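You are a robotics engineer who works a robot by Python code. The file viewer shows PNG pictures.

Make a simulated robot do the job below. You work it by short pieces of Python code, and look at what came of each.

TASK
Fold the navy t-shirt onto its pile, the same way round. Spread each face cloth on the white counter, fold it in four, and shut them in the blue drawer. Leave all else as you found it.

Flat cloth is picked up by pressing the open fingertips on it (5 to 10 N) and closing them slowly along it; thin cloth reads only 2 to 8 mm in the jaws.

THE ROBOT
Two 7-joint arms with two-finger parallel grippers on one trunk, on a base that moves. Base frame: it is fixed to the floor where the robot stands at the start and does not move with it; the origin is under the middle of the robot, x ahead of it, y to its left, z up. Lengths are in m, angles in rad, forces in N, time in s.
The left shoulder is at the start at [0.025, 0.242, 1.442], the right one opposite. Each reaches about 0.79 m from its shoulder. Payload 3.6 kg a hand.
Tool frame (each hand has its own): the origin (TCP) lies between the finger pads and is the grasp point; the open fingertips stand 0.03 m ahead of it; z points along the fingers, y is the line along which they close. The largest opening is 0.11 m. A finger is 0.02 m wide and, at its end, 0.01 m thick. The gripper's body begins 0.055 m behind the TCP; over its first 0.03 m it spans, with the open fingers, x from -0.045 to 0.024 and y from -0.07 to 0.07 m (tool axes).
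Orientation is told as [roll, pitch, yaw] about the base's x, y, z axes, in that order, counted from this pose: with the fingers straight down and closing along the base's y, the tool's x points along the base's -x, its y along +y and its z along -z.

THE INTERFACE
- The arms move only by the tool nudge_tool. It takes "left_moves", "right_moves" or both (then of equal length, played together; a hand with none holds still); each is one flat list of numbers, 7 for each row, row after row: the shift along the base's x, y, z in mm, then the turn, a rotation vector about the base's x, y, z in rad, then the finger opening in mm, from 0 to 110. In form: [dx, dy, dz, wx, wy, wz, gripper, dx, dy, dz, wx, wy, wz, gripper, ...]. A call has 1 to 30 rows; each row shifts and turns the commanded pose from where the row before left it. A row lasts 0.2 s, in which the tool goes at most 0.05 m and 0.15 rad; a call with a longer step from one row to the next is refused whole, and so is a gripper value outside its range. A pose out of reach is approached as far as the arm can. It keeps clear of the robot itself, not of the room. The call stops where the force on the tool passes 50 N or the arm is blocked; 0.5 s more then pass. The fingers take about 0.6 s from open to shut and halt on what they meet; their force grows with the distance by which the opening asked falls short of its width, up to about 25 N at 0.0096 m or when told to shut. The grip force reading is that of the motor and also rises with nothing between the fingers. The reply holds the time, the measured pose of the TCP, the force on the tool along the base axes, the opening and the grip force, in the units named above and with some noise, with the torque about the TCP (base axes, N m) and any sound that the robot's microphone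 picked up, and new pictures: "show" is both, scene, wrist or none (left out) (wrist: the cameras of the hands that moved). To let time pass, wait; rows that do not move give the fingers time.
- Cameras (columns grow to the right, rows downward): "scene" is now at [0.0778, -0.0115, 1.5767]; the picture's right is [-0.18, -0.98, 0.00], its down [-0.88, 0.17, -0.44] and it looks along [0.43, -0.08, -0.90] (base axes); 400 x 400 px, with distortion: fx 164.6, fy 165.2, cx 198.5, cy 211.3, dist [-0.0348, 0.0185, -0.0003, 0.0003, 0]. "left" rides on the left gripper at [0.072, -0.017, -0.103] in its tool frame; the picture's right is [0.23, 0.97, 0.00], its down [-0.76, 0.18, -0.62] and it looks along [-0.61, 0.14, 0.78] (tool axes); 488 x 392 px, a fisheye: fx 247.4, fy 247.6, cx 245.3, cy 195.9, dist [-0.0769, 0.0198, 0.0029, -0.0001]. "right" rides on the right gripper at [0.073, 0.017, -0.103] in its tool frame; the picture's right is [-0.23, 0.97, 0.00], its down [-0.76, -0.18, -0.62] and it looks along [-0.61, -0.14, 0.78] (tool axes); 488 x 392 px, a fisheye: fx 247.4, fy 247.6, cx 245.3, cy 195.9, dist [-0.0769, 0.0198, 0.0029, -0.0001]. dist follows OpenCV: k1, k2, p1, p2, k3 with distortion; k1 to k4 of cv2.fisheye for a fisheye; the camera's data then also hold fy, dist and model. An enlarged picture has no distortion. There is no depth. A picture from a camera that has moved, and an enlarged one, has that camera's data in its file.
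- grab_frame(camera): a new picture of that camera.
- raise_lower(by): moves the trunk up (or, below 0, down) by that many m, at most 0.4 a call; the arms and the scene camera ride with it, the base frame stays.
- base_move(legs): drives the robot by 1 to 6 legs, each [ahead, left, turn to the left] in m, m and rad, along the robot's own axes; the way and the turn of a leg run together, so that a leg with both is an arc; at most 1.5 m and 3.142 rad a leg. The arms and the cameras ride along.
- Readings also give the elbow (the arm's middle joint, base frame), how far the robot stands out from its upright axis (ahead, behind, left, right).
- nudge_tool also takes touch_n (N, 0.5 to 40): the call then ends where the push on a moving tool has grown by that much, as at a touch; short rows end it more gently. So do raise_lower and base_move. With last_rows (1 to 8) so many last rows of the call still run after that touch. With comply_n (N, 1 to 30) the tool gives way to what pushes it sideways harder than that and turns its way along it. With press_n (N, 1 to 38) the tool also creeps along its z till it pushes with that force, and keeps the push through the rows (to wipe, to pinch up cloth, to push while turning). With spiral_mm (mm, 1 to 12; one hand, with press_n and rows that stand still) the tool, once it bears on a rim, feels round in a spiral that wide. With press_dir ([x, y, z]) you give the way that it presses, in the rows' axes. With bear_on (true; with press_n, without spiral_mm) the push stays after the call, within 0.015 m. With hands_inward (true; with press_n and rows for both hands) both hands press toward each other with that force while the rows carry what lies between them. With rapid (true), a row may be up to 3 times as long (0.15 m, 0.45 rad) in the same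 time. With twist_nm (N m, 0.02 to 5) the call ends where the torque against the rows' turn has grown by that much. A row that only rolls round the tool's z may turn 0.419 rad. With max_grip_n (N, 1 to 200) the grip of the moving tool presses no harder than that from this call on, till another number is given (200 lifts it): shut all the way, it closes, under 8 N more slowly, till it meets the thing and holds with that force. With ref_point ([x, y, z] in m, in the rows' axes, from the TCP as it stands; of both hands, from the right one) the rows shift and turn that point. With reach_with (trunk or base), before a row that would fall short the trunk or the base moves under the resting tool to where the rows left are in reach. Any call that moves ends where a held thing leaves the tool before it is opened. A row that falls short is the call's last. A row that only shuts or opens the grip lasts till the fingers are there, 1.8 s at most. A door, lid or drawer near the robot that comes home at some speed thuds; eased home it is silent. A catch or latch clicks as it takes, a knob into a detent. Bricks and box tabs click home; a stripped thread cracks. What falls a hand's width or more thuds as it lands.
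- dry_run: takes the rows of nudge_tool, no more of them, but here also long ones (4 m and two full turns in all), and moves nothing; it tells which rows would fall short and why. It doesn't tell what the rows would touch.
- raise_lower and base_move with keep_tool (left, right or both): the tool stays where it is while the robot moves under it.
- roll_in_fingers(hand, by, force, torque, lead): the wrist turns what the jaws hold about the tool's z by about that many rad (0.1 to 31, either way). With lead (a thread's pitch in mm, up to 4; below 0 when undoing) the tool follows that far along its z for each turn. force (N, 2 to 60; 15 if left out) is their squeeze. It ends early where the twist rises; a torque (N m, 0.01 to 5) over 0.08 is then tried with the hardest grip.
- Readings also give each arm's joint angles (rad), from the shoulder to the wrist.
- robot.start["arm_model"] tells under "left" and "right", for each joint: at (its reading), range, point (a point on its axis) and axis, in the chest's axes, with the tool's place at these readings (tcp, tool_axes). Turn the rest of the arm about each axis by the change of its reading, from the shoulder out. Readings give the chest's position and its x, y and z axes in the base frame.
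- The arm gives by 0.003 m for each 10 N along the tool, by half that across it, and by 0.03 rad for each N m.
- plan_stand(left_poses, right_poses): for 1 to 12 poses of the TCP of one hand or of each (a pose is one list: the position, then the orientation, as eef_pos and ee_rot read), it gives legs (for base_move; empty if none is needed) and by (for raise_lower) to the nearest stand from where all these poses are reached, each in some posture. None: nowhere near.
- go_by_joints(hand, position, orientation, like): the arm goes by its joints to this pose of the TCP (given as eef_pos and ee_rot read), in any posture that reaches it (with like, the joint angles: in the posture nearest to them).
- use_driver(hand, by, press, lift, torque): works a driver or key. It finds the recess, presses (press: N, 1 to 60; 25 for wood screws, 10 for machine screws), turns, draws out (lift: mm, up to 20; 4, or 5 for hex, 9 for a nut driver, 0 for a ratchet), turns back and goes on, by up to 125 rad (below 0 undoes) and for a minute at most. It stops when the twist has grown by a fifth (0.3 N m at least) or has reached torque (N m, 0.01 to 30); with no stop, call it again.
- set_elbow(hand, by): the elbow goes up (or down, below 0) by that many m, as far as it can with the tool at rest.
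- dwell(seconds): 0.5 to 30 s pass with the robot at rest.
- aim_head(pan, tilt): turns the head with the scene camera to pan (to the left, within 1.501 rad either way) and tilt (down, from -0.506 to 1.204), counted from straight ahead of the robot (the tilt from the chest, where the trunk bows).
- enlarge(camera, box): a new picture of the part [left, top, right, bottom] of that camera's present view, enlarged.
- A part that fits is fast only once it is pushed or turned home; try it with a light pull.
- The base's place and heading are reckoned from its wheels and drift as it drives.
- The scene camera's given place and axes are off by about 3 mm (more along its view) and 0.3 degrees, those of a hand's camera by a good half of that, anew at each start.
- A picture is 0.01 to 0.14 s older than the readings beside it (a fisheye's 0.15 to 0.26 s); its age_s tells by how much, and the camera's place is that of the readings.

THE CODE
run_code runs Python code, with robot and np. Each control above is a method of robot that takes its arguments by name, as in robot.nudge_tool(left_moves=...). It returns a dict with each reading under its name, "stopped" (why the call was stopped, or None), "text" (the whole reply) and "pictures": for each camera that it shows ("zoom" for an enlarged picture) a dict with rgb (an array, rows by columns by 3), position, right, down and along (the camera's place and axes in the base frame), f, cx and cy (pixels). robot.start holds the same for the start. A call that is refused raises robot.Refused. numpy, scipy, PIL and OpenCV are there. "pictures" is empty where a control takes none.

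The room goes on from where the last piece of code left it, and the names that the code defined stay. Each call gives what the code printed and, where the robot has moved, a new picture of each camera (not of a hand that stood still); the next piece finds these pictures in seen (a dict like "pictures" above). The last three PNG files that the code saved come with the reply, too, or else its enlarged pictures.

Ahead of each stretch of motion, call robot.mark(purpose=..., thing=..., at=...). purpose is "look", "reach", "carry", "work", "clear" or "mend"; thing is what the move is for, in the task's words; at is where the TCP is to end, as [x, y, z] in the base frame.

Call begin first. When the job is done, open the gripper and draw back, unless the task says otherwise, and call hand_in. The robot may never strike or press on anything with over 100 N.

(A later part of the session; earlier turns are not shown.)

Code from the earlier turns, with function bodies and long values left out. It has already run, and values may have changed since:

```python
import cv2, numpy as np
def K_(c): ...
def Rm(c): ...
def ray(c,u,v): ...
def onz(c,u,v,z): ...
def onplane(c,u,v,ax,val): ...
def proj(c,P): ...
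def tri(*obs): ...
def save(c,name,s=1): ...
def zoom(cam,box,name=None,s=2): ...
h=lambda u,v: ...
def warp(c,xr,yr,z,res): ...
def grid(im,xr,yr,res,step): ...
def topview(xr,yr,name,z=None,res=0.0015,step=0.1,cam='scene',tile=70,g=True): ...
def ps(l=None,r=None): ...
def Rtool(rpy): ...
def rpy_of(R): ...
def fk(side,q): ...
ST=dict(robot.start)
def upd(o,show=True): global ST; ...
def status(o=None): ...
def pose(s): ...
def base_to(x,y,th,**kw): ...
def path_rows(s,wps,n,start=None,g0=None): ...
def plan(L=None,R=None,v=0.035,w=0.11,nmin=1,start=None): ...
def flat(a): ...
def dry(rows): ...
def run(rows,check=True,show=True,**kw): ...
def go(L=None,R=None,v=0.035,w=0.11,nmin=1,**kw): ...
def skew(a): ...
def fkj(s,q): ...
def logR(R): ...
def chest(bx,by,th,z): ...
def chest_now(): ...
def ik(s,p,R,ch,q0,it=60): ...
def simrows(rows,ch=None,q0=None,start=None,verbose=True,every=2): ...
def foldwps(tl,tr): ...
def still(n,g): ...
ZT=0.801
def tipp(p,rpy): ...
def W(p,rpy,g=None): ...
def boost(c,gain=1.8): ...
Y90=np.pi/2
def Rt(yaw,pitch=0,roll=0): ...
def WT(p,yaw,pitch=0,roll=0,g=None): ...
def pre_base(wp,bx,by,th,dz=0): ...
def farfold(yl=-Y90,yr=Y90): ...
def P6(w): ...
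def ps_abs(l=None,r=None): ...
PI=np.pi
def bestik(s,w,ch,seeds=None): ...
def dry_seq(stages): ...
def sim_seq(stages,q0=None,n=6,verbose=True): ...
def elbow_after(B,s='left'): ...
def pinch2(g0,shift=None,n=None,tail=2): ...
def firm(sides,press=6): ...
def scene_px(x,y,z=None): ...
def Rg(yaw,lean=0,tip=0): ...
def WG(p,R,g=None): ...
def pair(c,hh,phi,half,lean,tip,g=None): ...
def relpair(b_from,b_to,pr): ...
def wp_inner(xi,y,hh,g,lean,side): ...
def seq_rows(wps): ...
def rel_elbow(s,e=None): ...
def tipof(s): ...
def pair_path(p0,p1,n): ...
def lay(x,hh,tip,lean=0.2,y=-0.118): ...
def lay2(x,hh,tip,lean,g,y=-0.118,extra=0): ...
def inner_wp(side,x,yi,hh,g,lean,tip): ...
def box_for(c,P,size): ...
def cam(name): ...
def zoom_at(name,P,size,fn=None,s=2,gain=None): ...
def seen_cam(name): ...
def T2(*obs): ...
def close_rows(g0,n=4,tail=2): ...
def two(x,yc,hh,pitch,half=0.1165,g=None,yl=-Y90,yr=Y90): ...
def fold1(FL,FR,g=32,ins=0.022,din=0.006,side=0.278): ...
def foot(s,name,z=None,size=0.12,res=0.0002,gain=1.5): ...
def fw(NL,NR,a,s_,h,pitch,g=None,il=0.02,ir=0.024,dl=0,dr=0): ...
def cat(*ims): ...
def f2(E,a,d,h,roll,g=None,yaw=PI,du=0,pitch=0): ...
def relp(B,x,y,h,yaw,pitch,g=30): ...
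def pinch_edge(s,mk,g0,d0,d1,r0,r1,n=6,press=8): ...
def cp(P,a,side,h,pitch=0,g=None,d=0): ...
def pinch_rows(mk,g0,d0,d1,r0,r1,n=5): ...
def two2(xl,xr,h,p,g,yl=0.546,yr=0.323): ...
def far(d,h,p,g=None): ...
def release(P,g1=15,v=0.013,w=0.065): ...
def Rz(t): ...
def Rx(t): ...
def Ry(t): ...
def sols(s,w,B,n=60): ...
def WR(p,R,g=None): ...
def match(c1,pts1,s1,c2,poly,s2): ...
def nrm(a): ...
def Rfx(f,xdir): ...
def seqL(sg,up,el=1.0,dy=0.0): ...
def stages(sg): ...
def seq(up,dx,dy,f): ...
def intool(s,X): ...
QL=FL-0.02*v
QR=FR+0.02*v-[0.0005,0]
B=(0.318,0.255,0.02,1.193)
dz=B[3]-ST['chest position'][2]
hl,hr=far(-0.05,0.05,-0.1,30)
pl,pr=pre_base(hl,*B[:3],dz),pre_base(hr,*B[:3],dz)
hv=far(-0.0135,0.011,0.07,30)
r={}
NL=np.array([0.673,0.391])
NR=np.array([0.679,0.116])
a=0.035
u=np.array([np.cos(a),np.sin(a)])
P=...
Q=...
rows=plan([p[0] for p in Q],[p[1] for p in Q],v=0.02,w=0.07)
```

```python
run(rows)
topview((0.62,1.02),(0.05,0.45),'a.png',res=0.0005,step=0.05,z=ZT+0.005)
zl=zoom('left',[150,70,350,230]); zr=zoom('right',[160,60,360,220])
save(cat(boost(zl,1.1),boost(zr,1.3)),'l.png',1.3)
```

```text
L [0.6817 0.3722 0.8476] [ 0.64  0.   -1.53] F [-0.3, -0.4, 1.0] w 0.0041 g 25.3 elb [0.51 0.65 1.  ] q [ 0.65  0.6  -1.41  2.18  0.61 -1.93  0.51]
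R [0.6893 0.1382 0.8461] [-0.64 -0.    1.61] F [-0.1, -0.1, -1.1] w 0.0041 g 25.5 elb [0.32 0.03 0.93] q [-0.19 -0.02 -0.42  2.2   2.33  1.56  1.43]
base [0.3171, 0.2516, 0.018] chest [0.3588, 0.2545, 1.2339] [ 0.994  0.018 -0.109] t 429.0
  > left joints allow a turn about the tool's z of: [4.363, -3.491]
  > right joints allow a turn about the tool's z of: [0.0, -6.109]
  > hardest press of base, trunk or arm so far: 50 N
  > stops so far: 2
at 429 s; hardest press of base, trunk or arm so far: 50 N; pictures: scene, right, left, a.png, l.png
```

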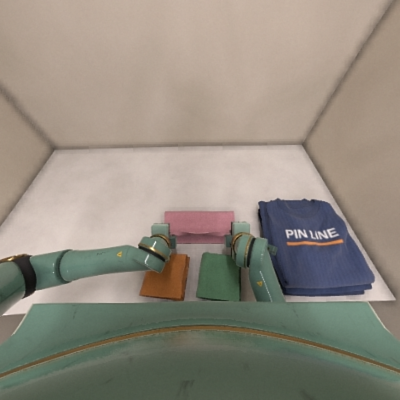

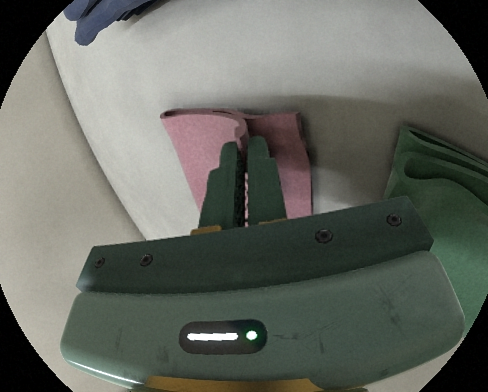

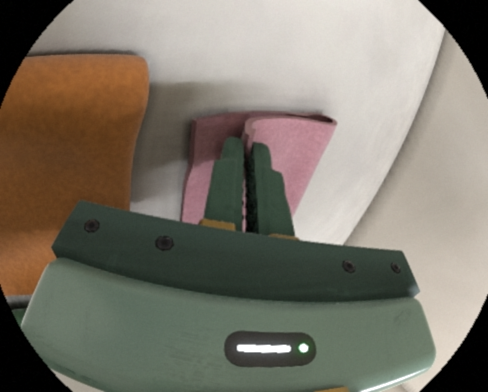

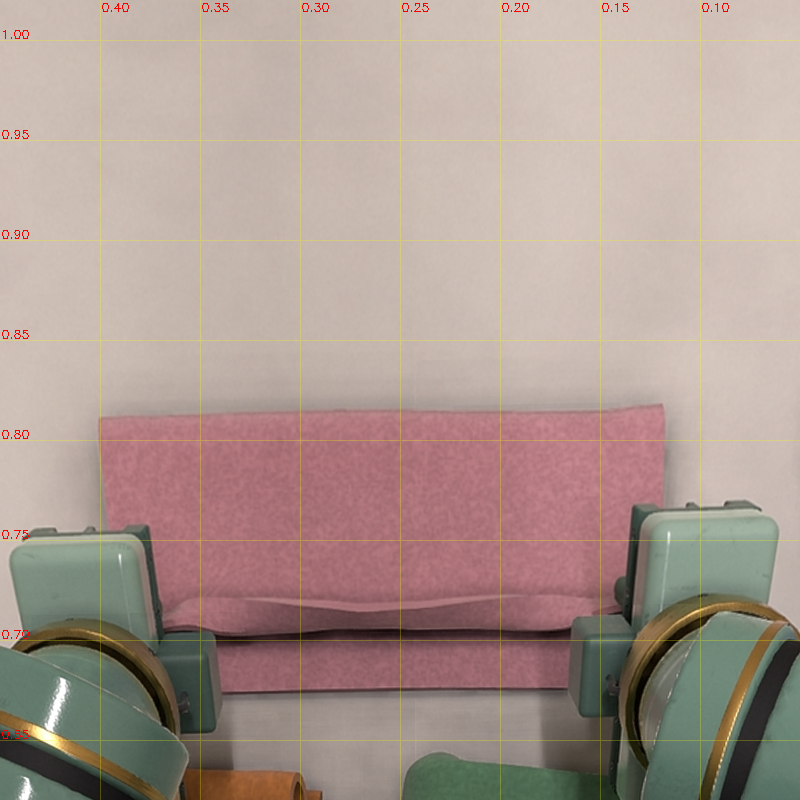

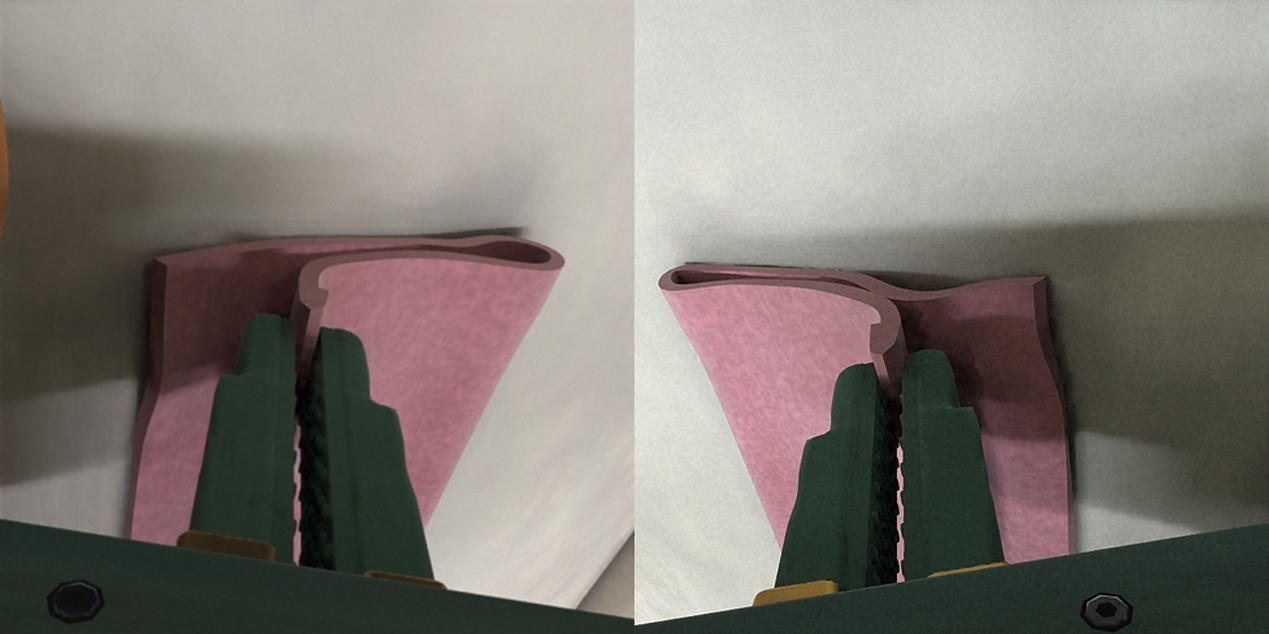

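```python
P=[fw(NL,NR,a,*x,g=g,il=0.019,ir=0.022) for x,g in(((0.024,0.024,-0.64),16),((0.006,0.028,-0.62),20),((-0.004,0.042,-0.55),22),((0.0,0.068,-0.45),24))]
rows=release(P); print(dry(rows))
robot.mark(purpose='clear',thing='pink face cloth',at=[float(x) for x in P[-1][0][0]])
run(rows)
topview((0.62,1.02),(0.05,0.45),'a.png',res=0.0005,step=0.05,z=ZT+0.005)
for s in('left','right'):
    c=robot.grab_frame(camera=s)['pictures'][s]; save(boost(c,1.1),s[0]+'.png',1.64)
```

```text
every row is in reach
L [0.6616 0.3717 0.8962] [ 0.45  0.   -1.54] F [-0.5, -0.3, 0.6] w 0.0221 g 0.1 elb [0.52 0.64 1.  ] q [ 0.65  0.57 -1.22  2.33  1.1  -2.28  0.6 ]
R [0.6649 0.1378 0.897 ] [-0.45  0.    1.61] F [-0.2, -0.3, -0.4] w 0.024 g 0.0 elb [0.35 0.04 0.92] q [-0.07 -0.05 -0.46  2.35  2.06  2.22  1.06]
base [0.317, 0.2516, 0.018] chest [0.3587, 0.2545, 1.2334] [ 0.994  0.018 -0.109] t 431.5
  > left joints allow a turn about the tool's z of: [4.363, -3.142]
  > right joints allow a turn about the tool's z of: [0.0, -5.411]
  > hardest press of base, trunk or arm so far: 50 N
  > stops so far: 2
at 432 s; hardest press of base, trunk or arm so far: 50 N; pictures: scene, right, left, a.png, l.png, r.png
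```

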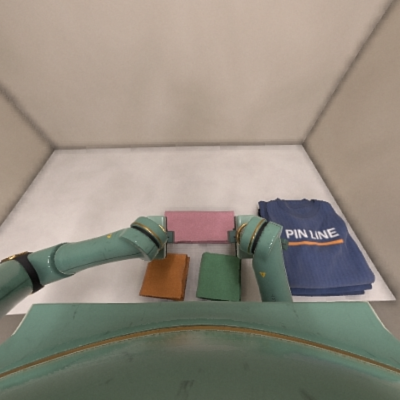

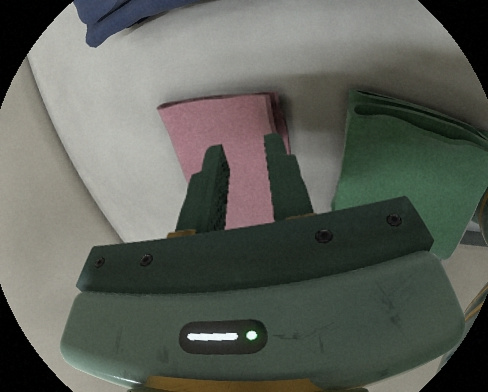

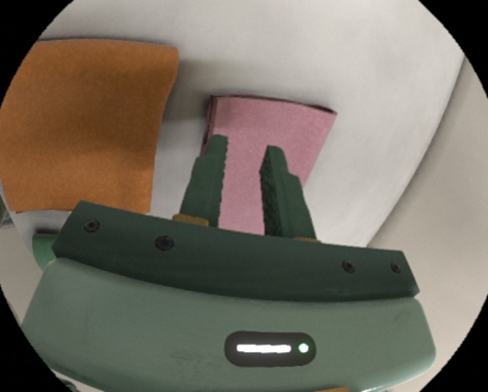

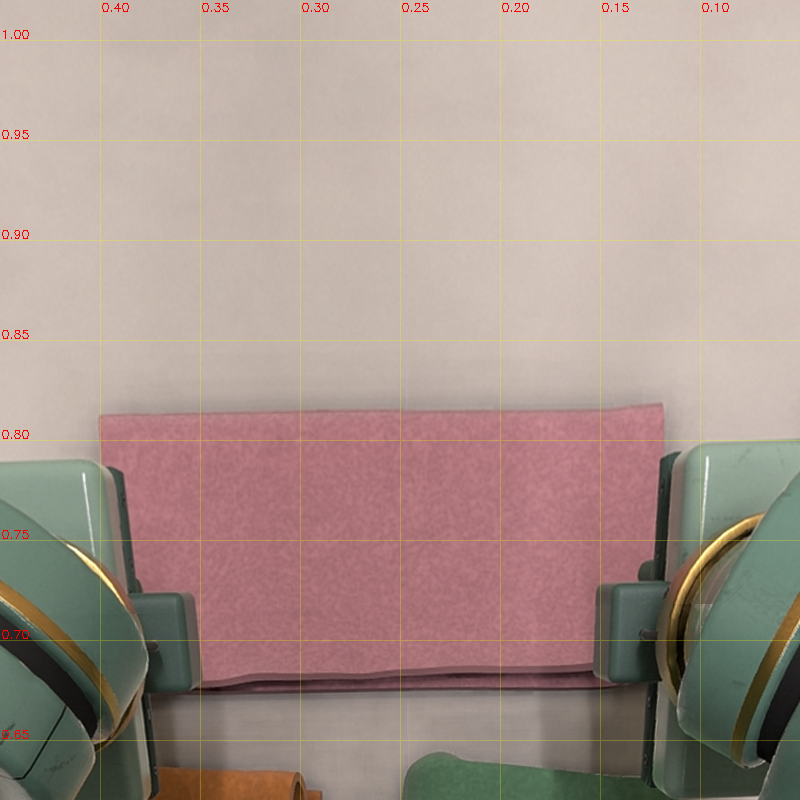

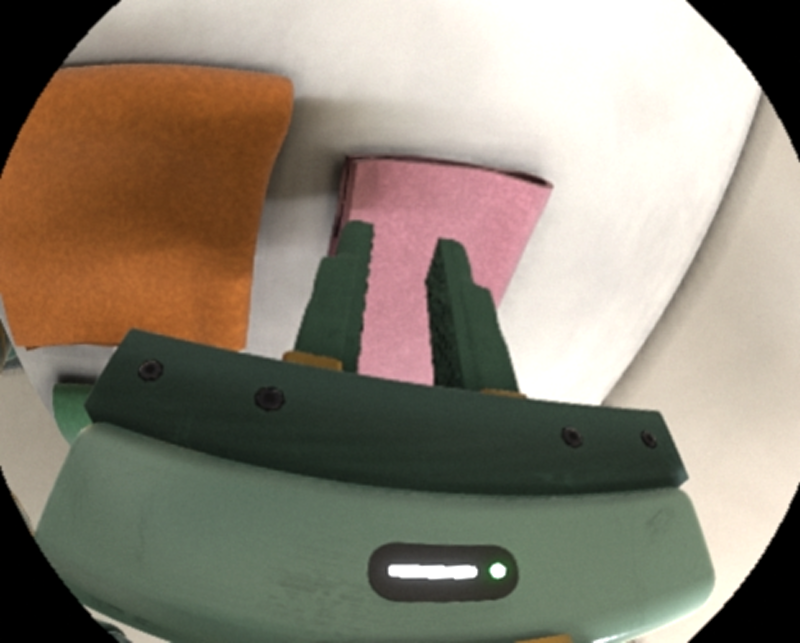

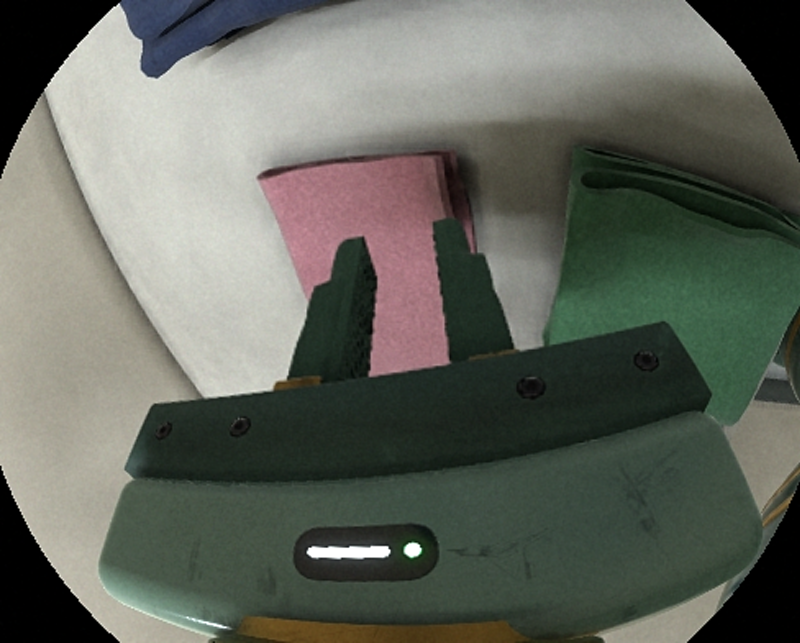

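```python
E=np.array([0.738,0.397]); a=0.02
B=(0.295,0.445,0.02,ST['chest position'][2])
Lp=relp(B,0.36,0.114,0.068,-Y90,-0.45)
st=[(B,Lp,f2(E,a,-0.04,0.04,-0.05,yaw=2.8)),(B,Lp,f2(E,a,-0.015,0.003,-0.13)),(B,Lp,f2(E,a,-0.03,0.003,-0.21)),(B,Lp,f2(E,a,-0.13,0.105,0.33)),(B,Lp,f2(E,a,-0.24,0.027,0.63)),(B,Lp,f2(E,a,-0.275,0.05,0.48)),(B,Lp,f2(E,a,-0.275,0.085,0.3))]
t_=dry_seq(st); print(t_[:400],elbow_after(B)); _=sim_seq([(b,None,r_) for b,l_,r_ in st])
if 'every row' in t_:
    robot.mark(purpose='reach',thing='pink face cloth, left end',at=[0.738,0.383,0.84])
    base_to(*B[:3])
    topview((0.62,1.02),(0.05,0.45),'a.png',res=0.0005,step=0.05,z=ZT+0.005)
```

```text
every row is in reach [0.4982 0.838  0.9981]
r 0 err 0.000 q [ 0.64  0.15 -0.69  1.66  2.46  2.66 -0.02] elb [0.53 0.18 0.97] rel elb [ 0.22 -0.27 -0.24] rel wr [ 0.42 -0.09 -0.13]
r 1 err 0.000 q [ 0.65  0.07 -0.79  1.49  2.51  2.49 -0.19] elb [0.54 0.21 0.97] rel elb [ 0.23 -0.24 -0.24] rel wr [ 0.42 -0.04 -0.17]
r 2 err 0.000 q [ 0.69  0.1  -0.86  1.48  2.47  2.55 -0.2 ] elb [0.54 0.2  0.98] rel elb [ 0.23 -0.25 -0.23] rel wr [ 0.42 -0.04 -0.17]
r 3 err 0.000 q [ 0.53  0.35 -0.24  1.88  2.83  2.71 -0.59] elb [0.51 0.11 0.97] rel elb [ 0.19 -0.34 -0.24] rel wr [ 0.41 -0.26 -0.07]
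r 4 err 0.000 q [ 0.42  0.25  0.31  1.48  2.83  2.65 -1.21] elb [0.48 0.12 0.95] rel elb [ 0.17 -0.33 -0.26] rel wr [ 0.43 -0.43 -0.18]
r 5 err 0.000 q [ 0.42  0.37  0.23  1.56  2.79  2.71 -1.18] elb [0.48 0.09 0.97] rel elb [ 0.16 -0.36 -0.25] rel wr [ 0.42 -0.43 -0.14]
r 6 err 0.000 q [ 0.45  0.47  0.07  1.72  2.71  2.81 -1.09] elb [0.48 0.06 0.98] rel elb [ 0.17 -0.38 -0.24] rel wr [ 0.42 -0.4  -0.09]
L [0.6382 0.5746 0.8959] [ 0.46  0.   -1.53] F [-0.4, -0.3, 0.5] w 0.0221 g 0.1 elb [0.5  0.85 1.  ] q [ 0.64  0.57 -1.22  2.33  1.1  -2.28  0.6 ]
R [0.6434 0.3403 0.8967] [-0.45  0.    1.62] F [-0.2, -0.3, -0.5] w 0.024 g 0.0 elb [0.34 0.22 0.92] q [-0.04  0.01 -0.49  2.35  2.07  2.25  1.1 ]
base [0.2985, 0.4525, 0.026] chest [0.3362, 0.4549, 1.2335] [ 0.994  0.026 -0.109] t 434.1
  > hardest press of base, trunk or arm so far: 50 N
  > stops so far: 2
at 434 s; hardest press of base, trunk or arm so far: 50 N; pictures: scene, right, left, a.png
```

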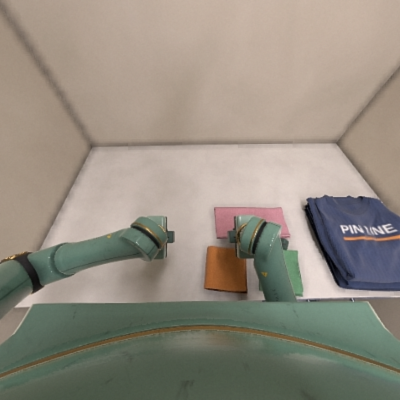

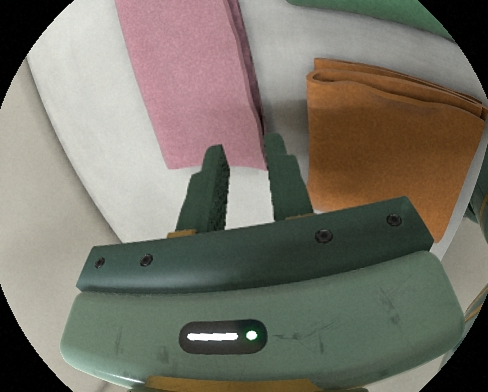

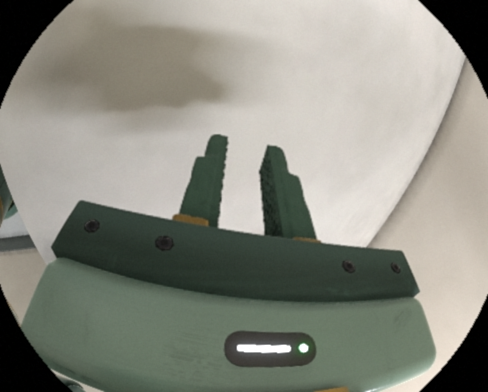

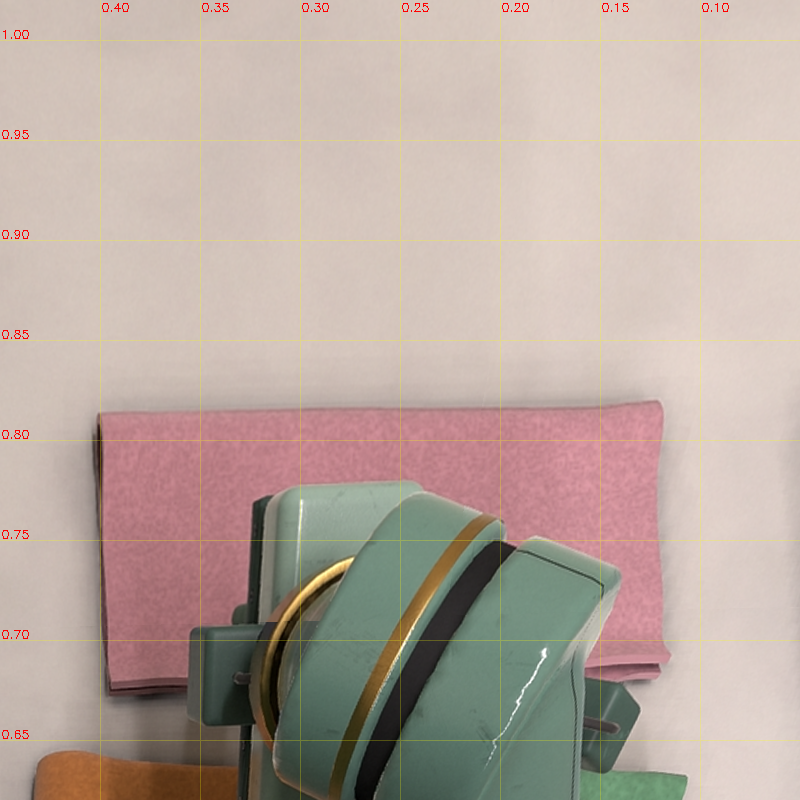

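```python
E=np.array([0.739,0.399]); a=0.025
u=np.array([np.cos(a),np.sin(a)]); v=np.array([-u[1],u[0]])
go(None,[f2(E,a,-0.022,0.04,-0.08,g=38,yaw=2.9,du=-0.015),f2(E,a,-0.016,0.011,-0.125,g=38)],v=0.035,w=0.13)
save(foot('right',None,z=ZT+0.003,gain=1.2),'a.png')
print(rel_elbow('right'))
```

```text
L [0.6384 0.5752 0.8958] [ 0.46  0.   -1.53] F [-0.3, -0.4, 0.7] w 0.0221 g 0.1 elb [0.5  0.85 1.  ] q [ 0.64  0.57 -1.22  2.33  1.1  -2.28  0.6 ]
R [0.7391 0.3874 0.8413] [ 0.12 -0.   -3.12] F [-0.4, -0.1, -0.3] w 0.037 g 0.0 elb [0.55 0.2  0.98] q [ 0.67  0.13 -0.83  1.55  2.57  2.51 -0.16]
base [0.2985, 0.4525, 0.026] chest [0.3363, 0.4558, 1.2336] [ 0.994  0.026 -0.109] t 437.1
  > right joints allow a turn about the tool's z of: [2.094, -2.967]
  > hardest press of base, trunk or arm so far: 50 N
  > stops so far: 2
[ 0.2296 -0.2602 -0.2318]
at 437 s; hardest press of base, trunk or arm so far: 50 N; pictures: scene, right, a.png
```

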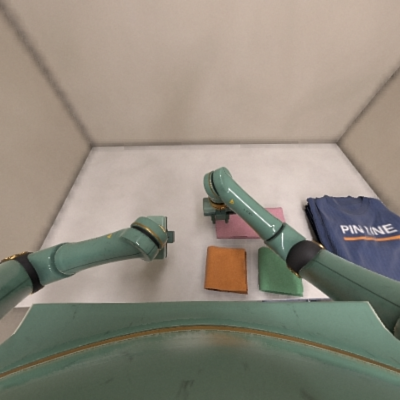

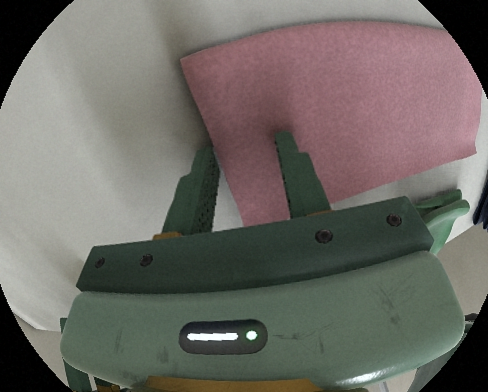

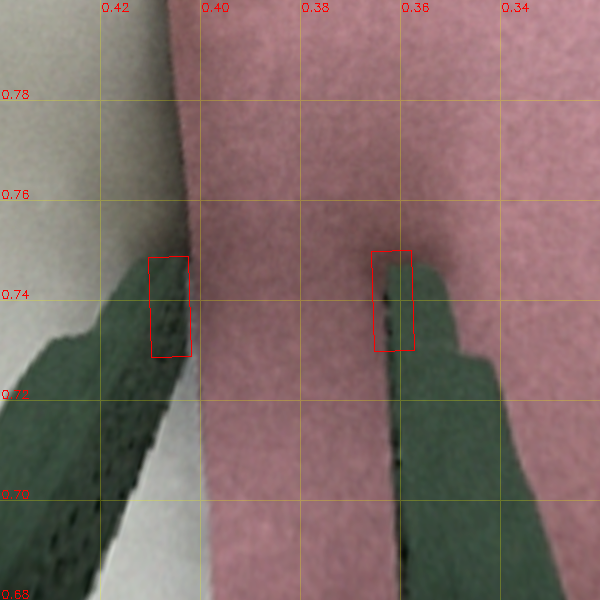

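```python
robot.mark(purpose='work',thing='pink face cloth, pinch left end',at=[0.739,0.378,0.833])
a_=still(6,38); a_[0,:2]=2.5*v; a_[0,2]=-2; a_[1,2]=-2
run({'right':a_},check=False,press_n=8,show=False)
print(ST['right_force'],ST['right_wrist_torque'],tipof('right')[2]-ZT)
pinch_edge('right',lambda d,r_,g:f2(E,a,d,0,r_,g),37,-0.016,-0.030,-0.125,-0.205)
save(boost(zoom('right',[160,70,340,250]),1.4),'a.png',1.64)
topview((0.62,1.02),(0.05,0.45),'b.png',res=0.0005,step=0.05,z=ZT+0.005); print(tipof('right'))
```

```text
[-1.1, -1.2, 9.0] [0.03, 0.05, 0.02] 0.0008158004928822127
L [0.6378 0.5756 0.8961] [ 0.46  0.   -1.53] F [-0.2, -0.2, 0.7] w 0.0221 g 0.1 elb [0.5  0.85 1.  ] q [ 0.64  0.57 -1.22  2.33  1.1  -2.28  0.6 ]
R [0.7392 0.3785 0.8321] [ 0.21  0.01 -3.11] F [0.3, 1.3, 6.1] w 0.0097 g 24.7 elb [0.55 0.2  0.98] q [ 0.69  0.13 -0.88  1.51  2.52  2.53 -0.17]
base [0.2985, 0.4526, 0.026] chest [0.3357, 0.4563, 1.2337] [ 0.994  0.026 -0.109] t 440.5
  > right joints allow a turn about the tool's z of: [2.094, -2.967]
  > hardest press of base, trunk or arm so far: 50 N
  > stops so far: 2
[0.7396 0.3723 0.8028]
at 441 s; hardest press of base, trunk or arm so far: 50 N; pictures: scene, right, a.png, b.png
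```

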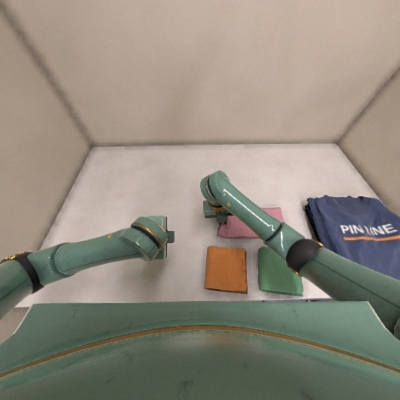

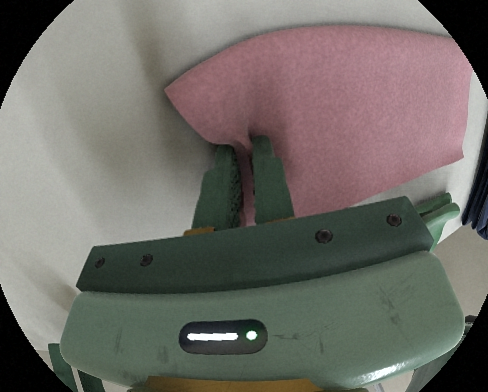

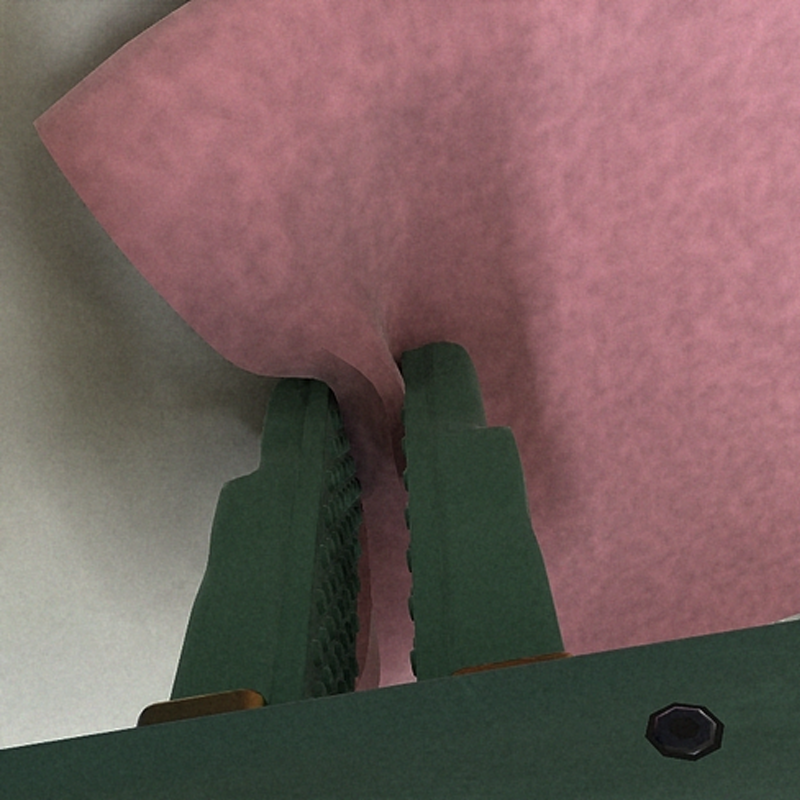

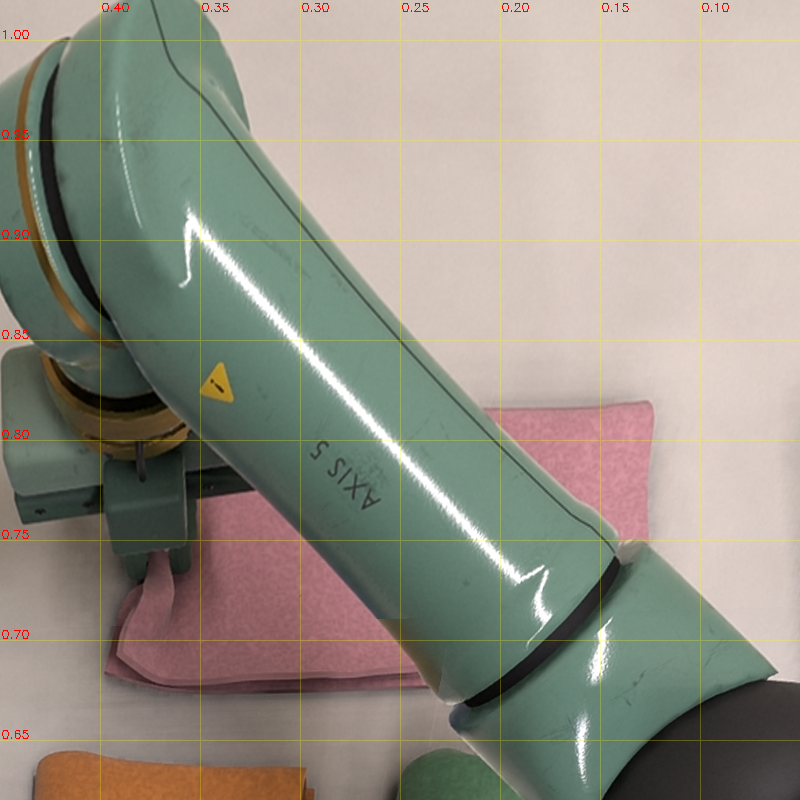

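```python
P=[f2(E,a,-0.048,0.027,-0.08,0),f2(E,a,-0.124,0.105,0.3,0)]
Q=[f2(E,a,-0.192,0.07,0.52,0,du=0.002),f2(E,a,-0.237,0.027,0.64,0,du=0.003)]
robot.mark(purpose='work',thing='pink face cloth, second fold',at=[float(x) for x in Q[-1][0]])
go(None,P,v=0.02,w=0.07)
zoom('scene',[190,185,300,295],'a.png',2)
```

```text
L [0.6381 0.5753 0.8959] [ 0.46  0.   -1.53] F [-0.3, -0.2, 0.8] w 0.0221 g 0.0 elb [0.5  0.85 1.  ] q [ 0.64  0.57 -1.22  2.33  1.1  -2.28  0.6 ]
R [0.742  0.2642 0.9319] [-0.3  -0.   -3.12] F [-0.3, -0.6, -0.6] w 0.0089 g 21.9 elb [0.51 0.11 0.98] q [ 0.52  0.38 -0.26  1.88  2.86  2.69 -0.55]
base [0.2985, 0.4526, 0.026] chest [0.3362, 0.4556, 1.2339] [ 0.994  0.026 -0.109] t 442.6
  > right joints allow a turn about the tool's z of: [3.665, -2.443]
  > hardest press of base, trunk or arm so far: 50 N
  > stops so far: 2
at 443 s; hardest press of base, trunk or arm so far: 50 N; pictures: scene, right, a.png
```

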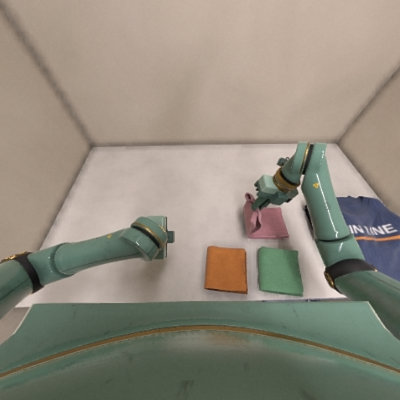

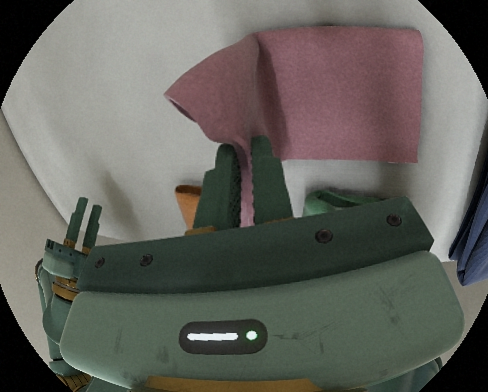

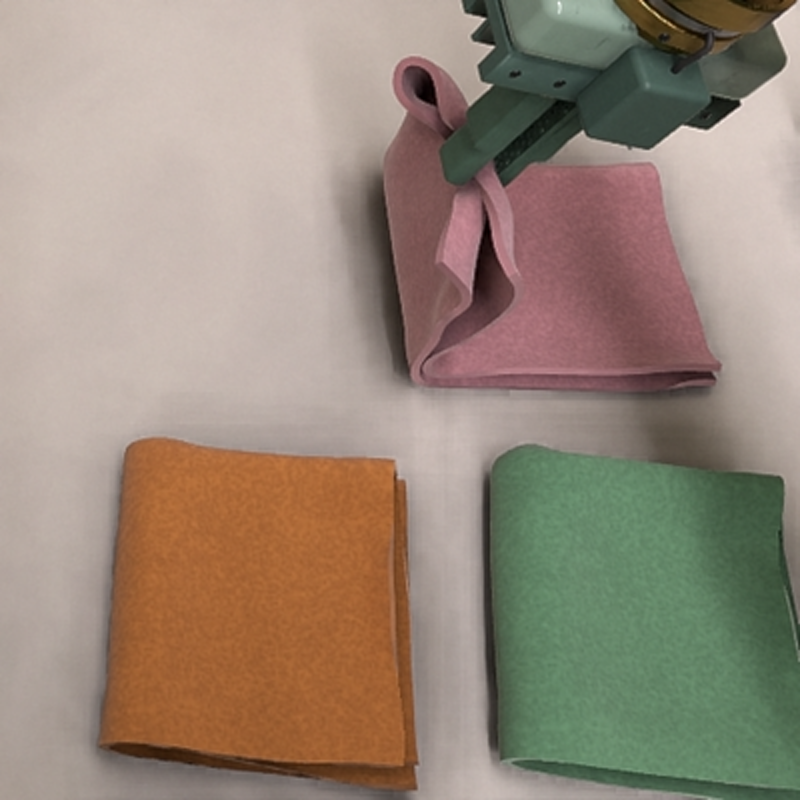

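```python
go(None,Q,v=0.02,w=0.07)
topview((0.62,0.92),(0.02,0.32),'a.png',res=0.0005,step=0.05,z=ZT+0.005)
c=robot.grab_frame(camera='right')['pictures']['right']; save(boost(c,1.2),'r.png',1.64)
```

```text
L [0.6381 0.5753 0.8959] [ 0.46  0.   -1.53] F [-0.2, -0.1, 0.8] w 0.0221 g 0.0 elb [0.5  0.85 1.  ] q [ 0.64  0.57 -1.22  2.33  1.1  -2.28  0.6 ]
R [0.7486 0.1447 0.8516] [-0.64 -0.   -3.11] F [0.1, -0.1, -0.5] w 0.0086 g 22.3 elb [0.48 0.12 0.96] q [ 0.42  0.28  0.3   1.46  2.88  2.63 -1.2 ]
base [0.2985, 0.4526, 0.026] chest [0.3363, 0.4556, 1.2339] [ 0.994  0.026 -0.109] t 444.8
  > right joints allow a turn about the tool's z of: [4.363, -1.745]
  > hardest press of base, trunk or arm so far: 50 N
  > stops so far: 2
at 445 s; hardest press of base, trunk or arm so far: 50 N; pictures: scene, right, a.png, r.png
```

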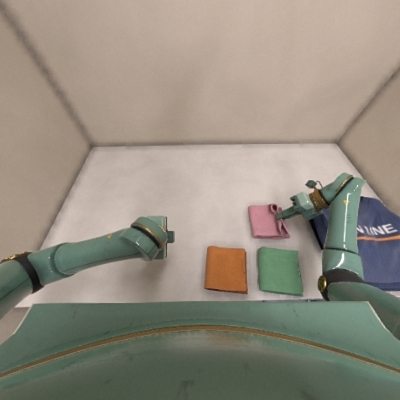

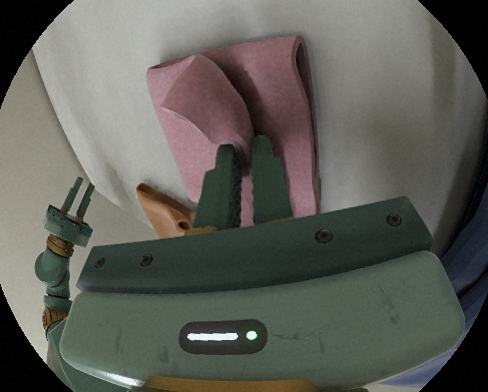

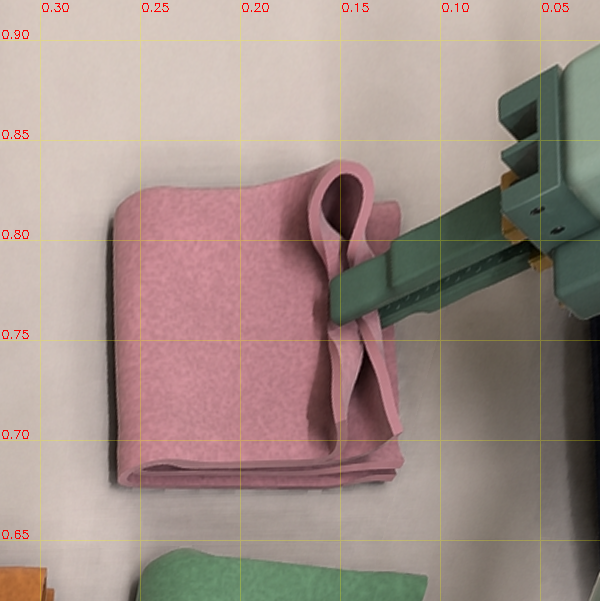

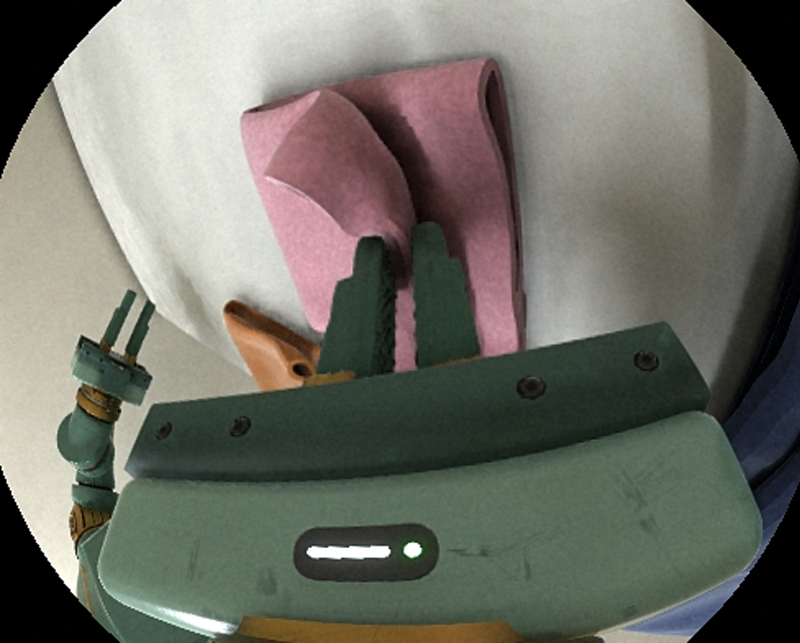

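```python
P=[f2(E,a,-0.241,0.029,0.64,21,du=0.003),f2(E,a,-0.258,0.033,0.58,26,du=0.003),f2(E,a,-0.274,0.048,0.46,28,du=0.003),f2(E,a,-0.277,0.085,0.3,30,du=0.003)]
rows=release([(None,p) for p in P],g1=20,v=0.014,w=0.07)
robot.mark(purpose='clear',thing='pink face cloth',at=[float(x) for x in P[-1][0]])
run(rows)
topview((0.44,0.92),(0.02,0.50),'a.png',res=0.0006,step=0.05,z=ZT+0.008)
c=robot.grab_frame(camera='right')['pictures']['right']; save(boost(c,1.2),'r.png',1.64)
```

```text
L [0.638  0.5752 0.8959] [ 0.46  0.   -1.53] F [-0.4, -0.1, 0.9] w 0.0221 g 0.0 elb [0.5  0.85 1.  ] q [ 0.65  0.57 -1.22  2.33  1.1  -2.28  0.6 ]
R [0.7489 0.1138 0.9148] [-0.3   0.   -3.12] F [-0.2, -0.3, -0.6] w 0.0297 g 0.0 elb [0.49 0.08 0.98] q [ 0.44  0.46  0.11  1.71  2.64  2.87 -1.17]
base [0.2985, 0.4526, 0.026] chest [0.3364, 0.4558, 1.233] [ 0.994  0.026 -0.109] t 447.4
  > right joints allow a turn about the tool's z of: [4.189, -1.92]
  > hardest press of base, trunk or arm so far: 50 N
  > stops so far: 2
at 447 s; hardest press of base, trunk or arm so far: 50 N; pictures: scene, right, a.png, r.png
```

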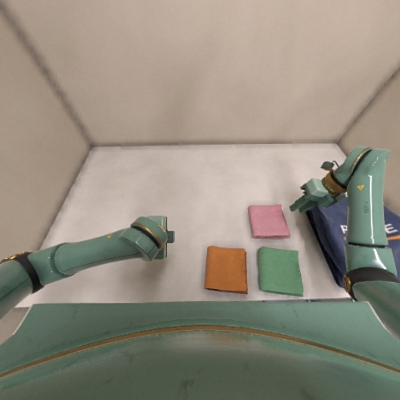

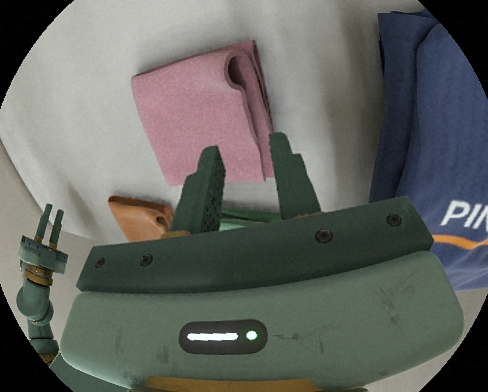

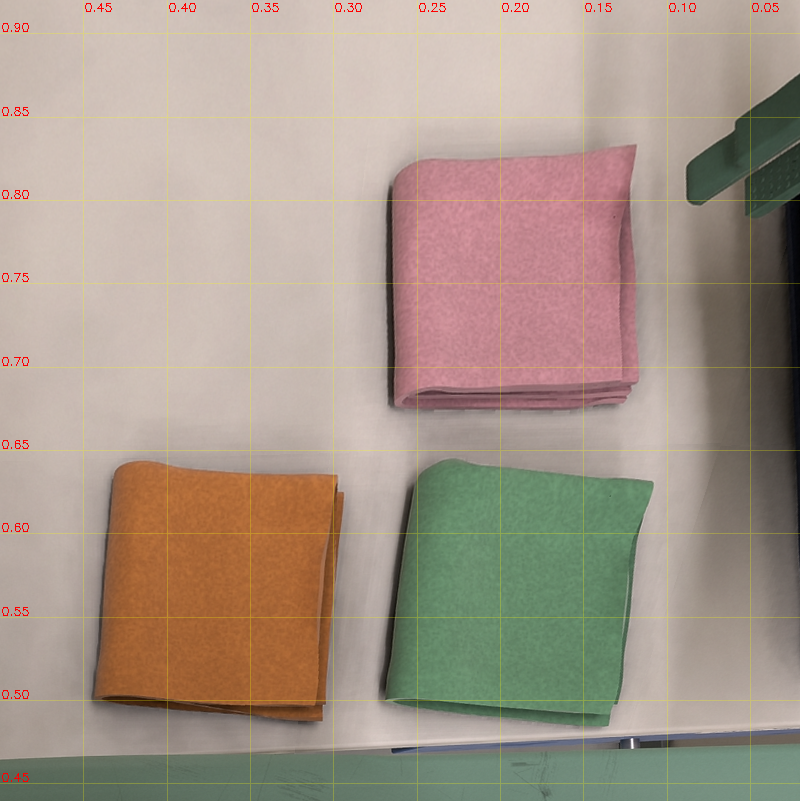

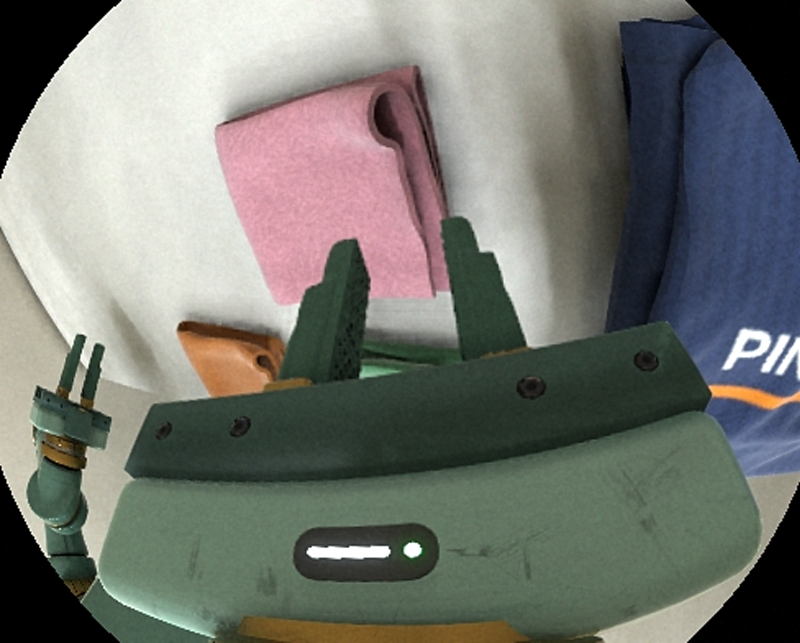

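```python
def hw(x,y=0.02,pitch=-1.0,yaw=Y90,g=30,z=0.728,az=0):
    R=Rz(az)@Rt(yaw,pitch); return (np.array([x,y,z])-0.012*R[:,2],R,g)
def WZ(x,y,z,yaw,pitch=0,roll=0,g=0): return WT((x,y,z-ZT),yaw,pitch,roll,g)
def short(t): return 'OK' if 'every row' in t else t[:150].replace('\n',' ').replace('hand would fall short','')
for B in[(0.05,0.42,-0.2,1.25),(0.10,0.42,-0.3,1.25),(0.0,0.40,-0.1,1.25),(0.12,0.44,-0.15,1.25),(0.05,0.42,-0.2,1.2),(0.15,0.43,-0.5,1.25)]:
    print(B)
    for az in(0,-0.4):
        print('  pull',az,short(dry_seq([(B,None,w) for w in(hw(0.40,z=0.85,az=az),hw(0.43,az=az),hw(0.33,az=az),hw(0.23,az=az),hw(0.15,az=az))])))
    for nm,(x,y) in(('green',(0.565,0.25)),('orange',(0.567,0.425)),('pink',(0.745,0.25))):
        print('  ',nm,short(dry_seq([(B,None,WZ(x,y,0.85,PI,0,-0.15)),(B,None,WZ(x,y,0.803,PI,0,-0.2))])))
    print('   place',short(dry_seq([(B,None,WZ(0.4,0.1,0.93,PI,0,-0.1)),(B,None,WZ(0.33,-0.15,0.85,PI,0,-0.2)),(B,None,WZ(0.33,-0.03,0.72,PI,0,-0.4)),(B,None,WZ(0.33,0.14,0.72,PI,0,-0.2))])))
```

```text
(0.05, 0.42, -0.2, 1.25)
  pull 0 right : row 1, 2, 3, 4, 5 (row 1: the arm would meet the robot's body; short by 0.036 m and 0.593 rad; another posture of the arm
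  pull -0.4 right : row 1, 2, 3, 4, 5 (row 1: the arm would meet the robot's body; short by 0.049 m and 0.995 rad; another posture of the arm
   green OK
   orange right : row 1, 2 (row 1: the arm would meet the robot's body; short by 0.071 m and 0.07 rad; the last pose is in reach with the t
   pink right : row 1, 2 (row 1: the arm is stretched; short by 0.138 m and 0.157 rad; the last pose is in reach with the trunk moved by 
   place OK
(0.1, 0.42, -0.3, 1.25)
  pull 0 right : row 1, 2, 3, 4, 5 (row 1: the arm would meet the robot's body; short by 0.047 m and 0.593 rad; another posture of the arm
  pull -0.4 right : row 1, 2, 3, 4, 5 (row 1: the arm would meet the robot's body; short by 0.058 m and 0.925 rad; another posture of the arm
   green OK
   orange right : row 1, 2 (row 1: the arm would meet the robot's body; short by 0.089 m and 0.105 rad; the last pose is in reach with the 
   pink right : row 1, 2 (row 1: the arm is stretched; short by 0.113 m and 0.14 rad; the last pose is in reach with the trunk moved by -
   place OK
(0.0, 0.4, -0.1, 1.25)
  pull 0 right : row 1, 2, 3, 4, 5 (row 1: the arm would meet the robot's body; short by 0.035 m and 0.681 rad; another posture of the arm
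  pull -0.4 right : row 1, 2, 3, 4, 5 (row 1: the arm would meet the robot's body; short by 0.045 m and 1.065 rad; another posture of the arm
   green OK
   orange right : row 1, 2 (row 1: joint 2, 5 at its end (1 is at the shoulder); short by 0.051 m and 0.052 rad; the last pose is in reach 
   pink right : row 1, 2 (row 1: the arm is stretched; short by 0.165 m and 0.175 rad; no clear posture reaches the last pose from here; 
   place OK
(0.12, 0.44, -0.15, 1.25)
  pull 0 right : row 1, 2, 3, 4, 5 (row 1: the arm would meet the robot's body; short by 0.063 m and 0.698 rad; another posture of the arm
  pull -0.4 right : row 1, 2, 3, 4, 5 (row 1: the arm would meet the robot's body; short by 0.074 m and 1.012 rad; another posture of the arm
   green OK
   orange right : row 1 (row 1: the arm would meet the robot's body; short by 0.011 m and 0.017 rad; another posture of the arm reaches the
   pink right : row 1, 2 (row 1: the arm is stretched; short by 0.044 m and 0.07 rad; the last pose is in reach with the trunk moved by -
   place OK
(0.05, 0.42, -0.2, 1.2)
  pull 0 right : row 1, 2, 3, 4, 5 (row 1: the arm would meet the robot's body; short by 0.018 m and 0.663 rad; another posture of the arm
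  pull -0.4 right : row 1, 2, 3, 4, 5 (row 1: the arm would meet the robot's body; short by 0.022 m and 0.908 rad; another posture of the arm
   green OK
   orange right : row 1, 2 (row 1: joint 2, 5 at its end (1 is at the shoulder); short by 0.013 m and 0.017 rad; the last pose is in reach 
   pink right : row 1, 2 (row 1: the arm is stretched; short by 0.116 m and 0.122 rad; the last pose is in reach with the trunk moved by 
   place right : row 1 (row 1: joint 5, 6 at its end (1 is at the shoulder); short by 0.034 m and 0.105 rad; another posture of the arm re
(0.15, 0.43, -0.5, 1.25)
  pull 0 right : row 1, 2, 3, 4, 5 (row 1: the arm would meet the robot's body; short by 0.066 m and 0.593 rad; another posture of the arm
  pull -0.4 right : row 1, 2, 3, 4, 5 (row 1: the arm would meet the robot's body; short by 0.082 m and 0.925 rad; another posture of the arm
   green OK
   orange right : row 1, 2 (row 1: the arm would meet the robot's body; short by 0.125 m and 0.14 rad; no clear posture reaches the last po
   pink right : row 1, 2 (row 1: joint 2, 5 at its end (1 is at the shoulder); short by 0.112 m and 0.14 rad; no clear posture reaches th
   place OK
at 447 s; hardest press of base, trunk or arm so far: 50 N; pictures: scene
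```

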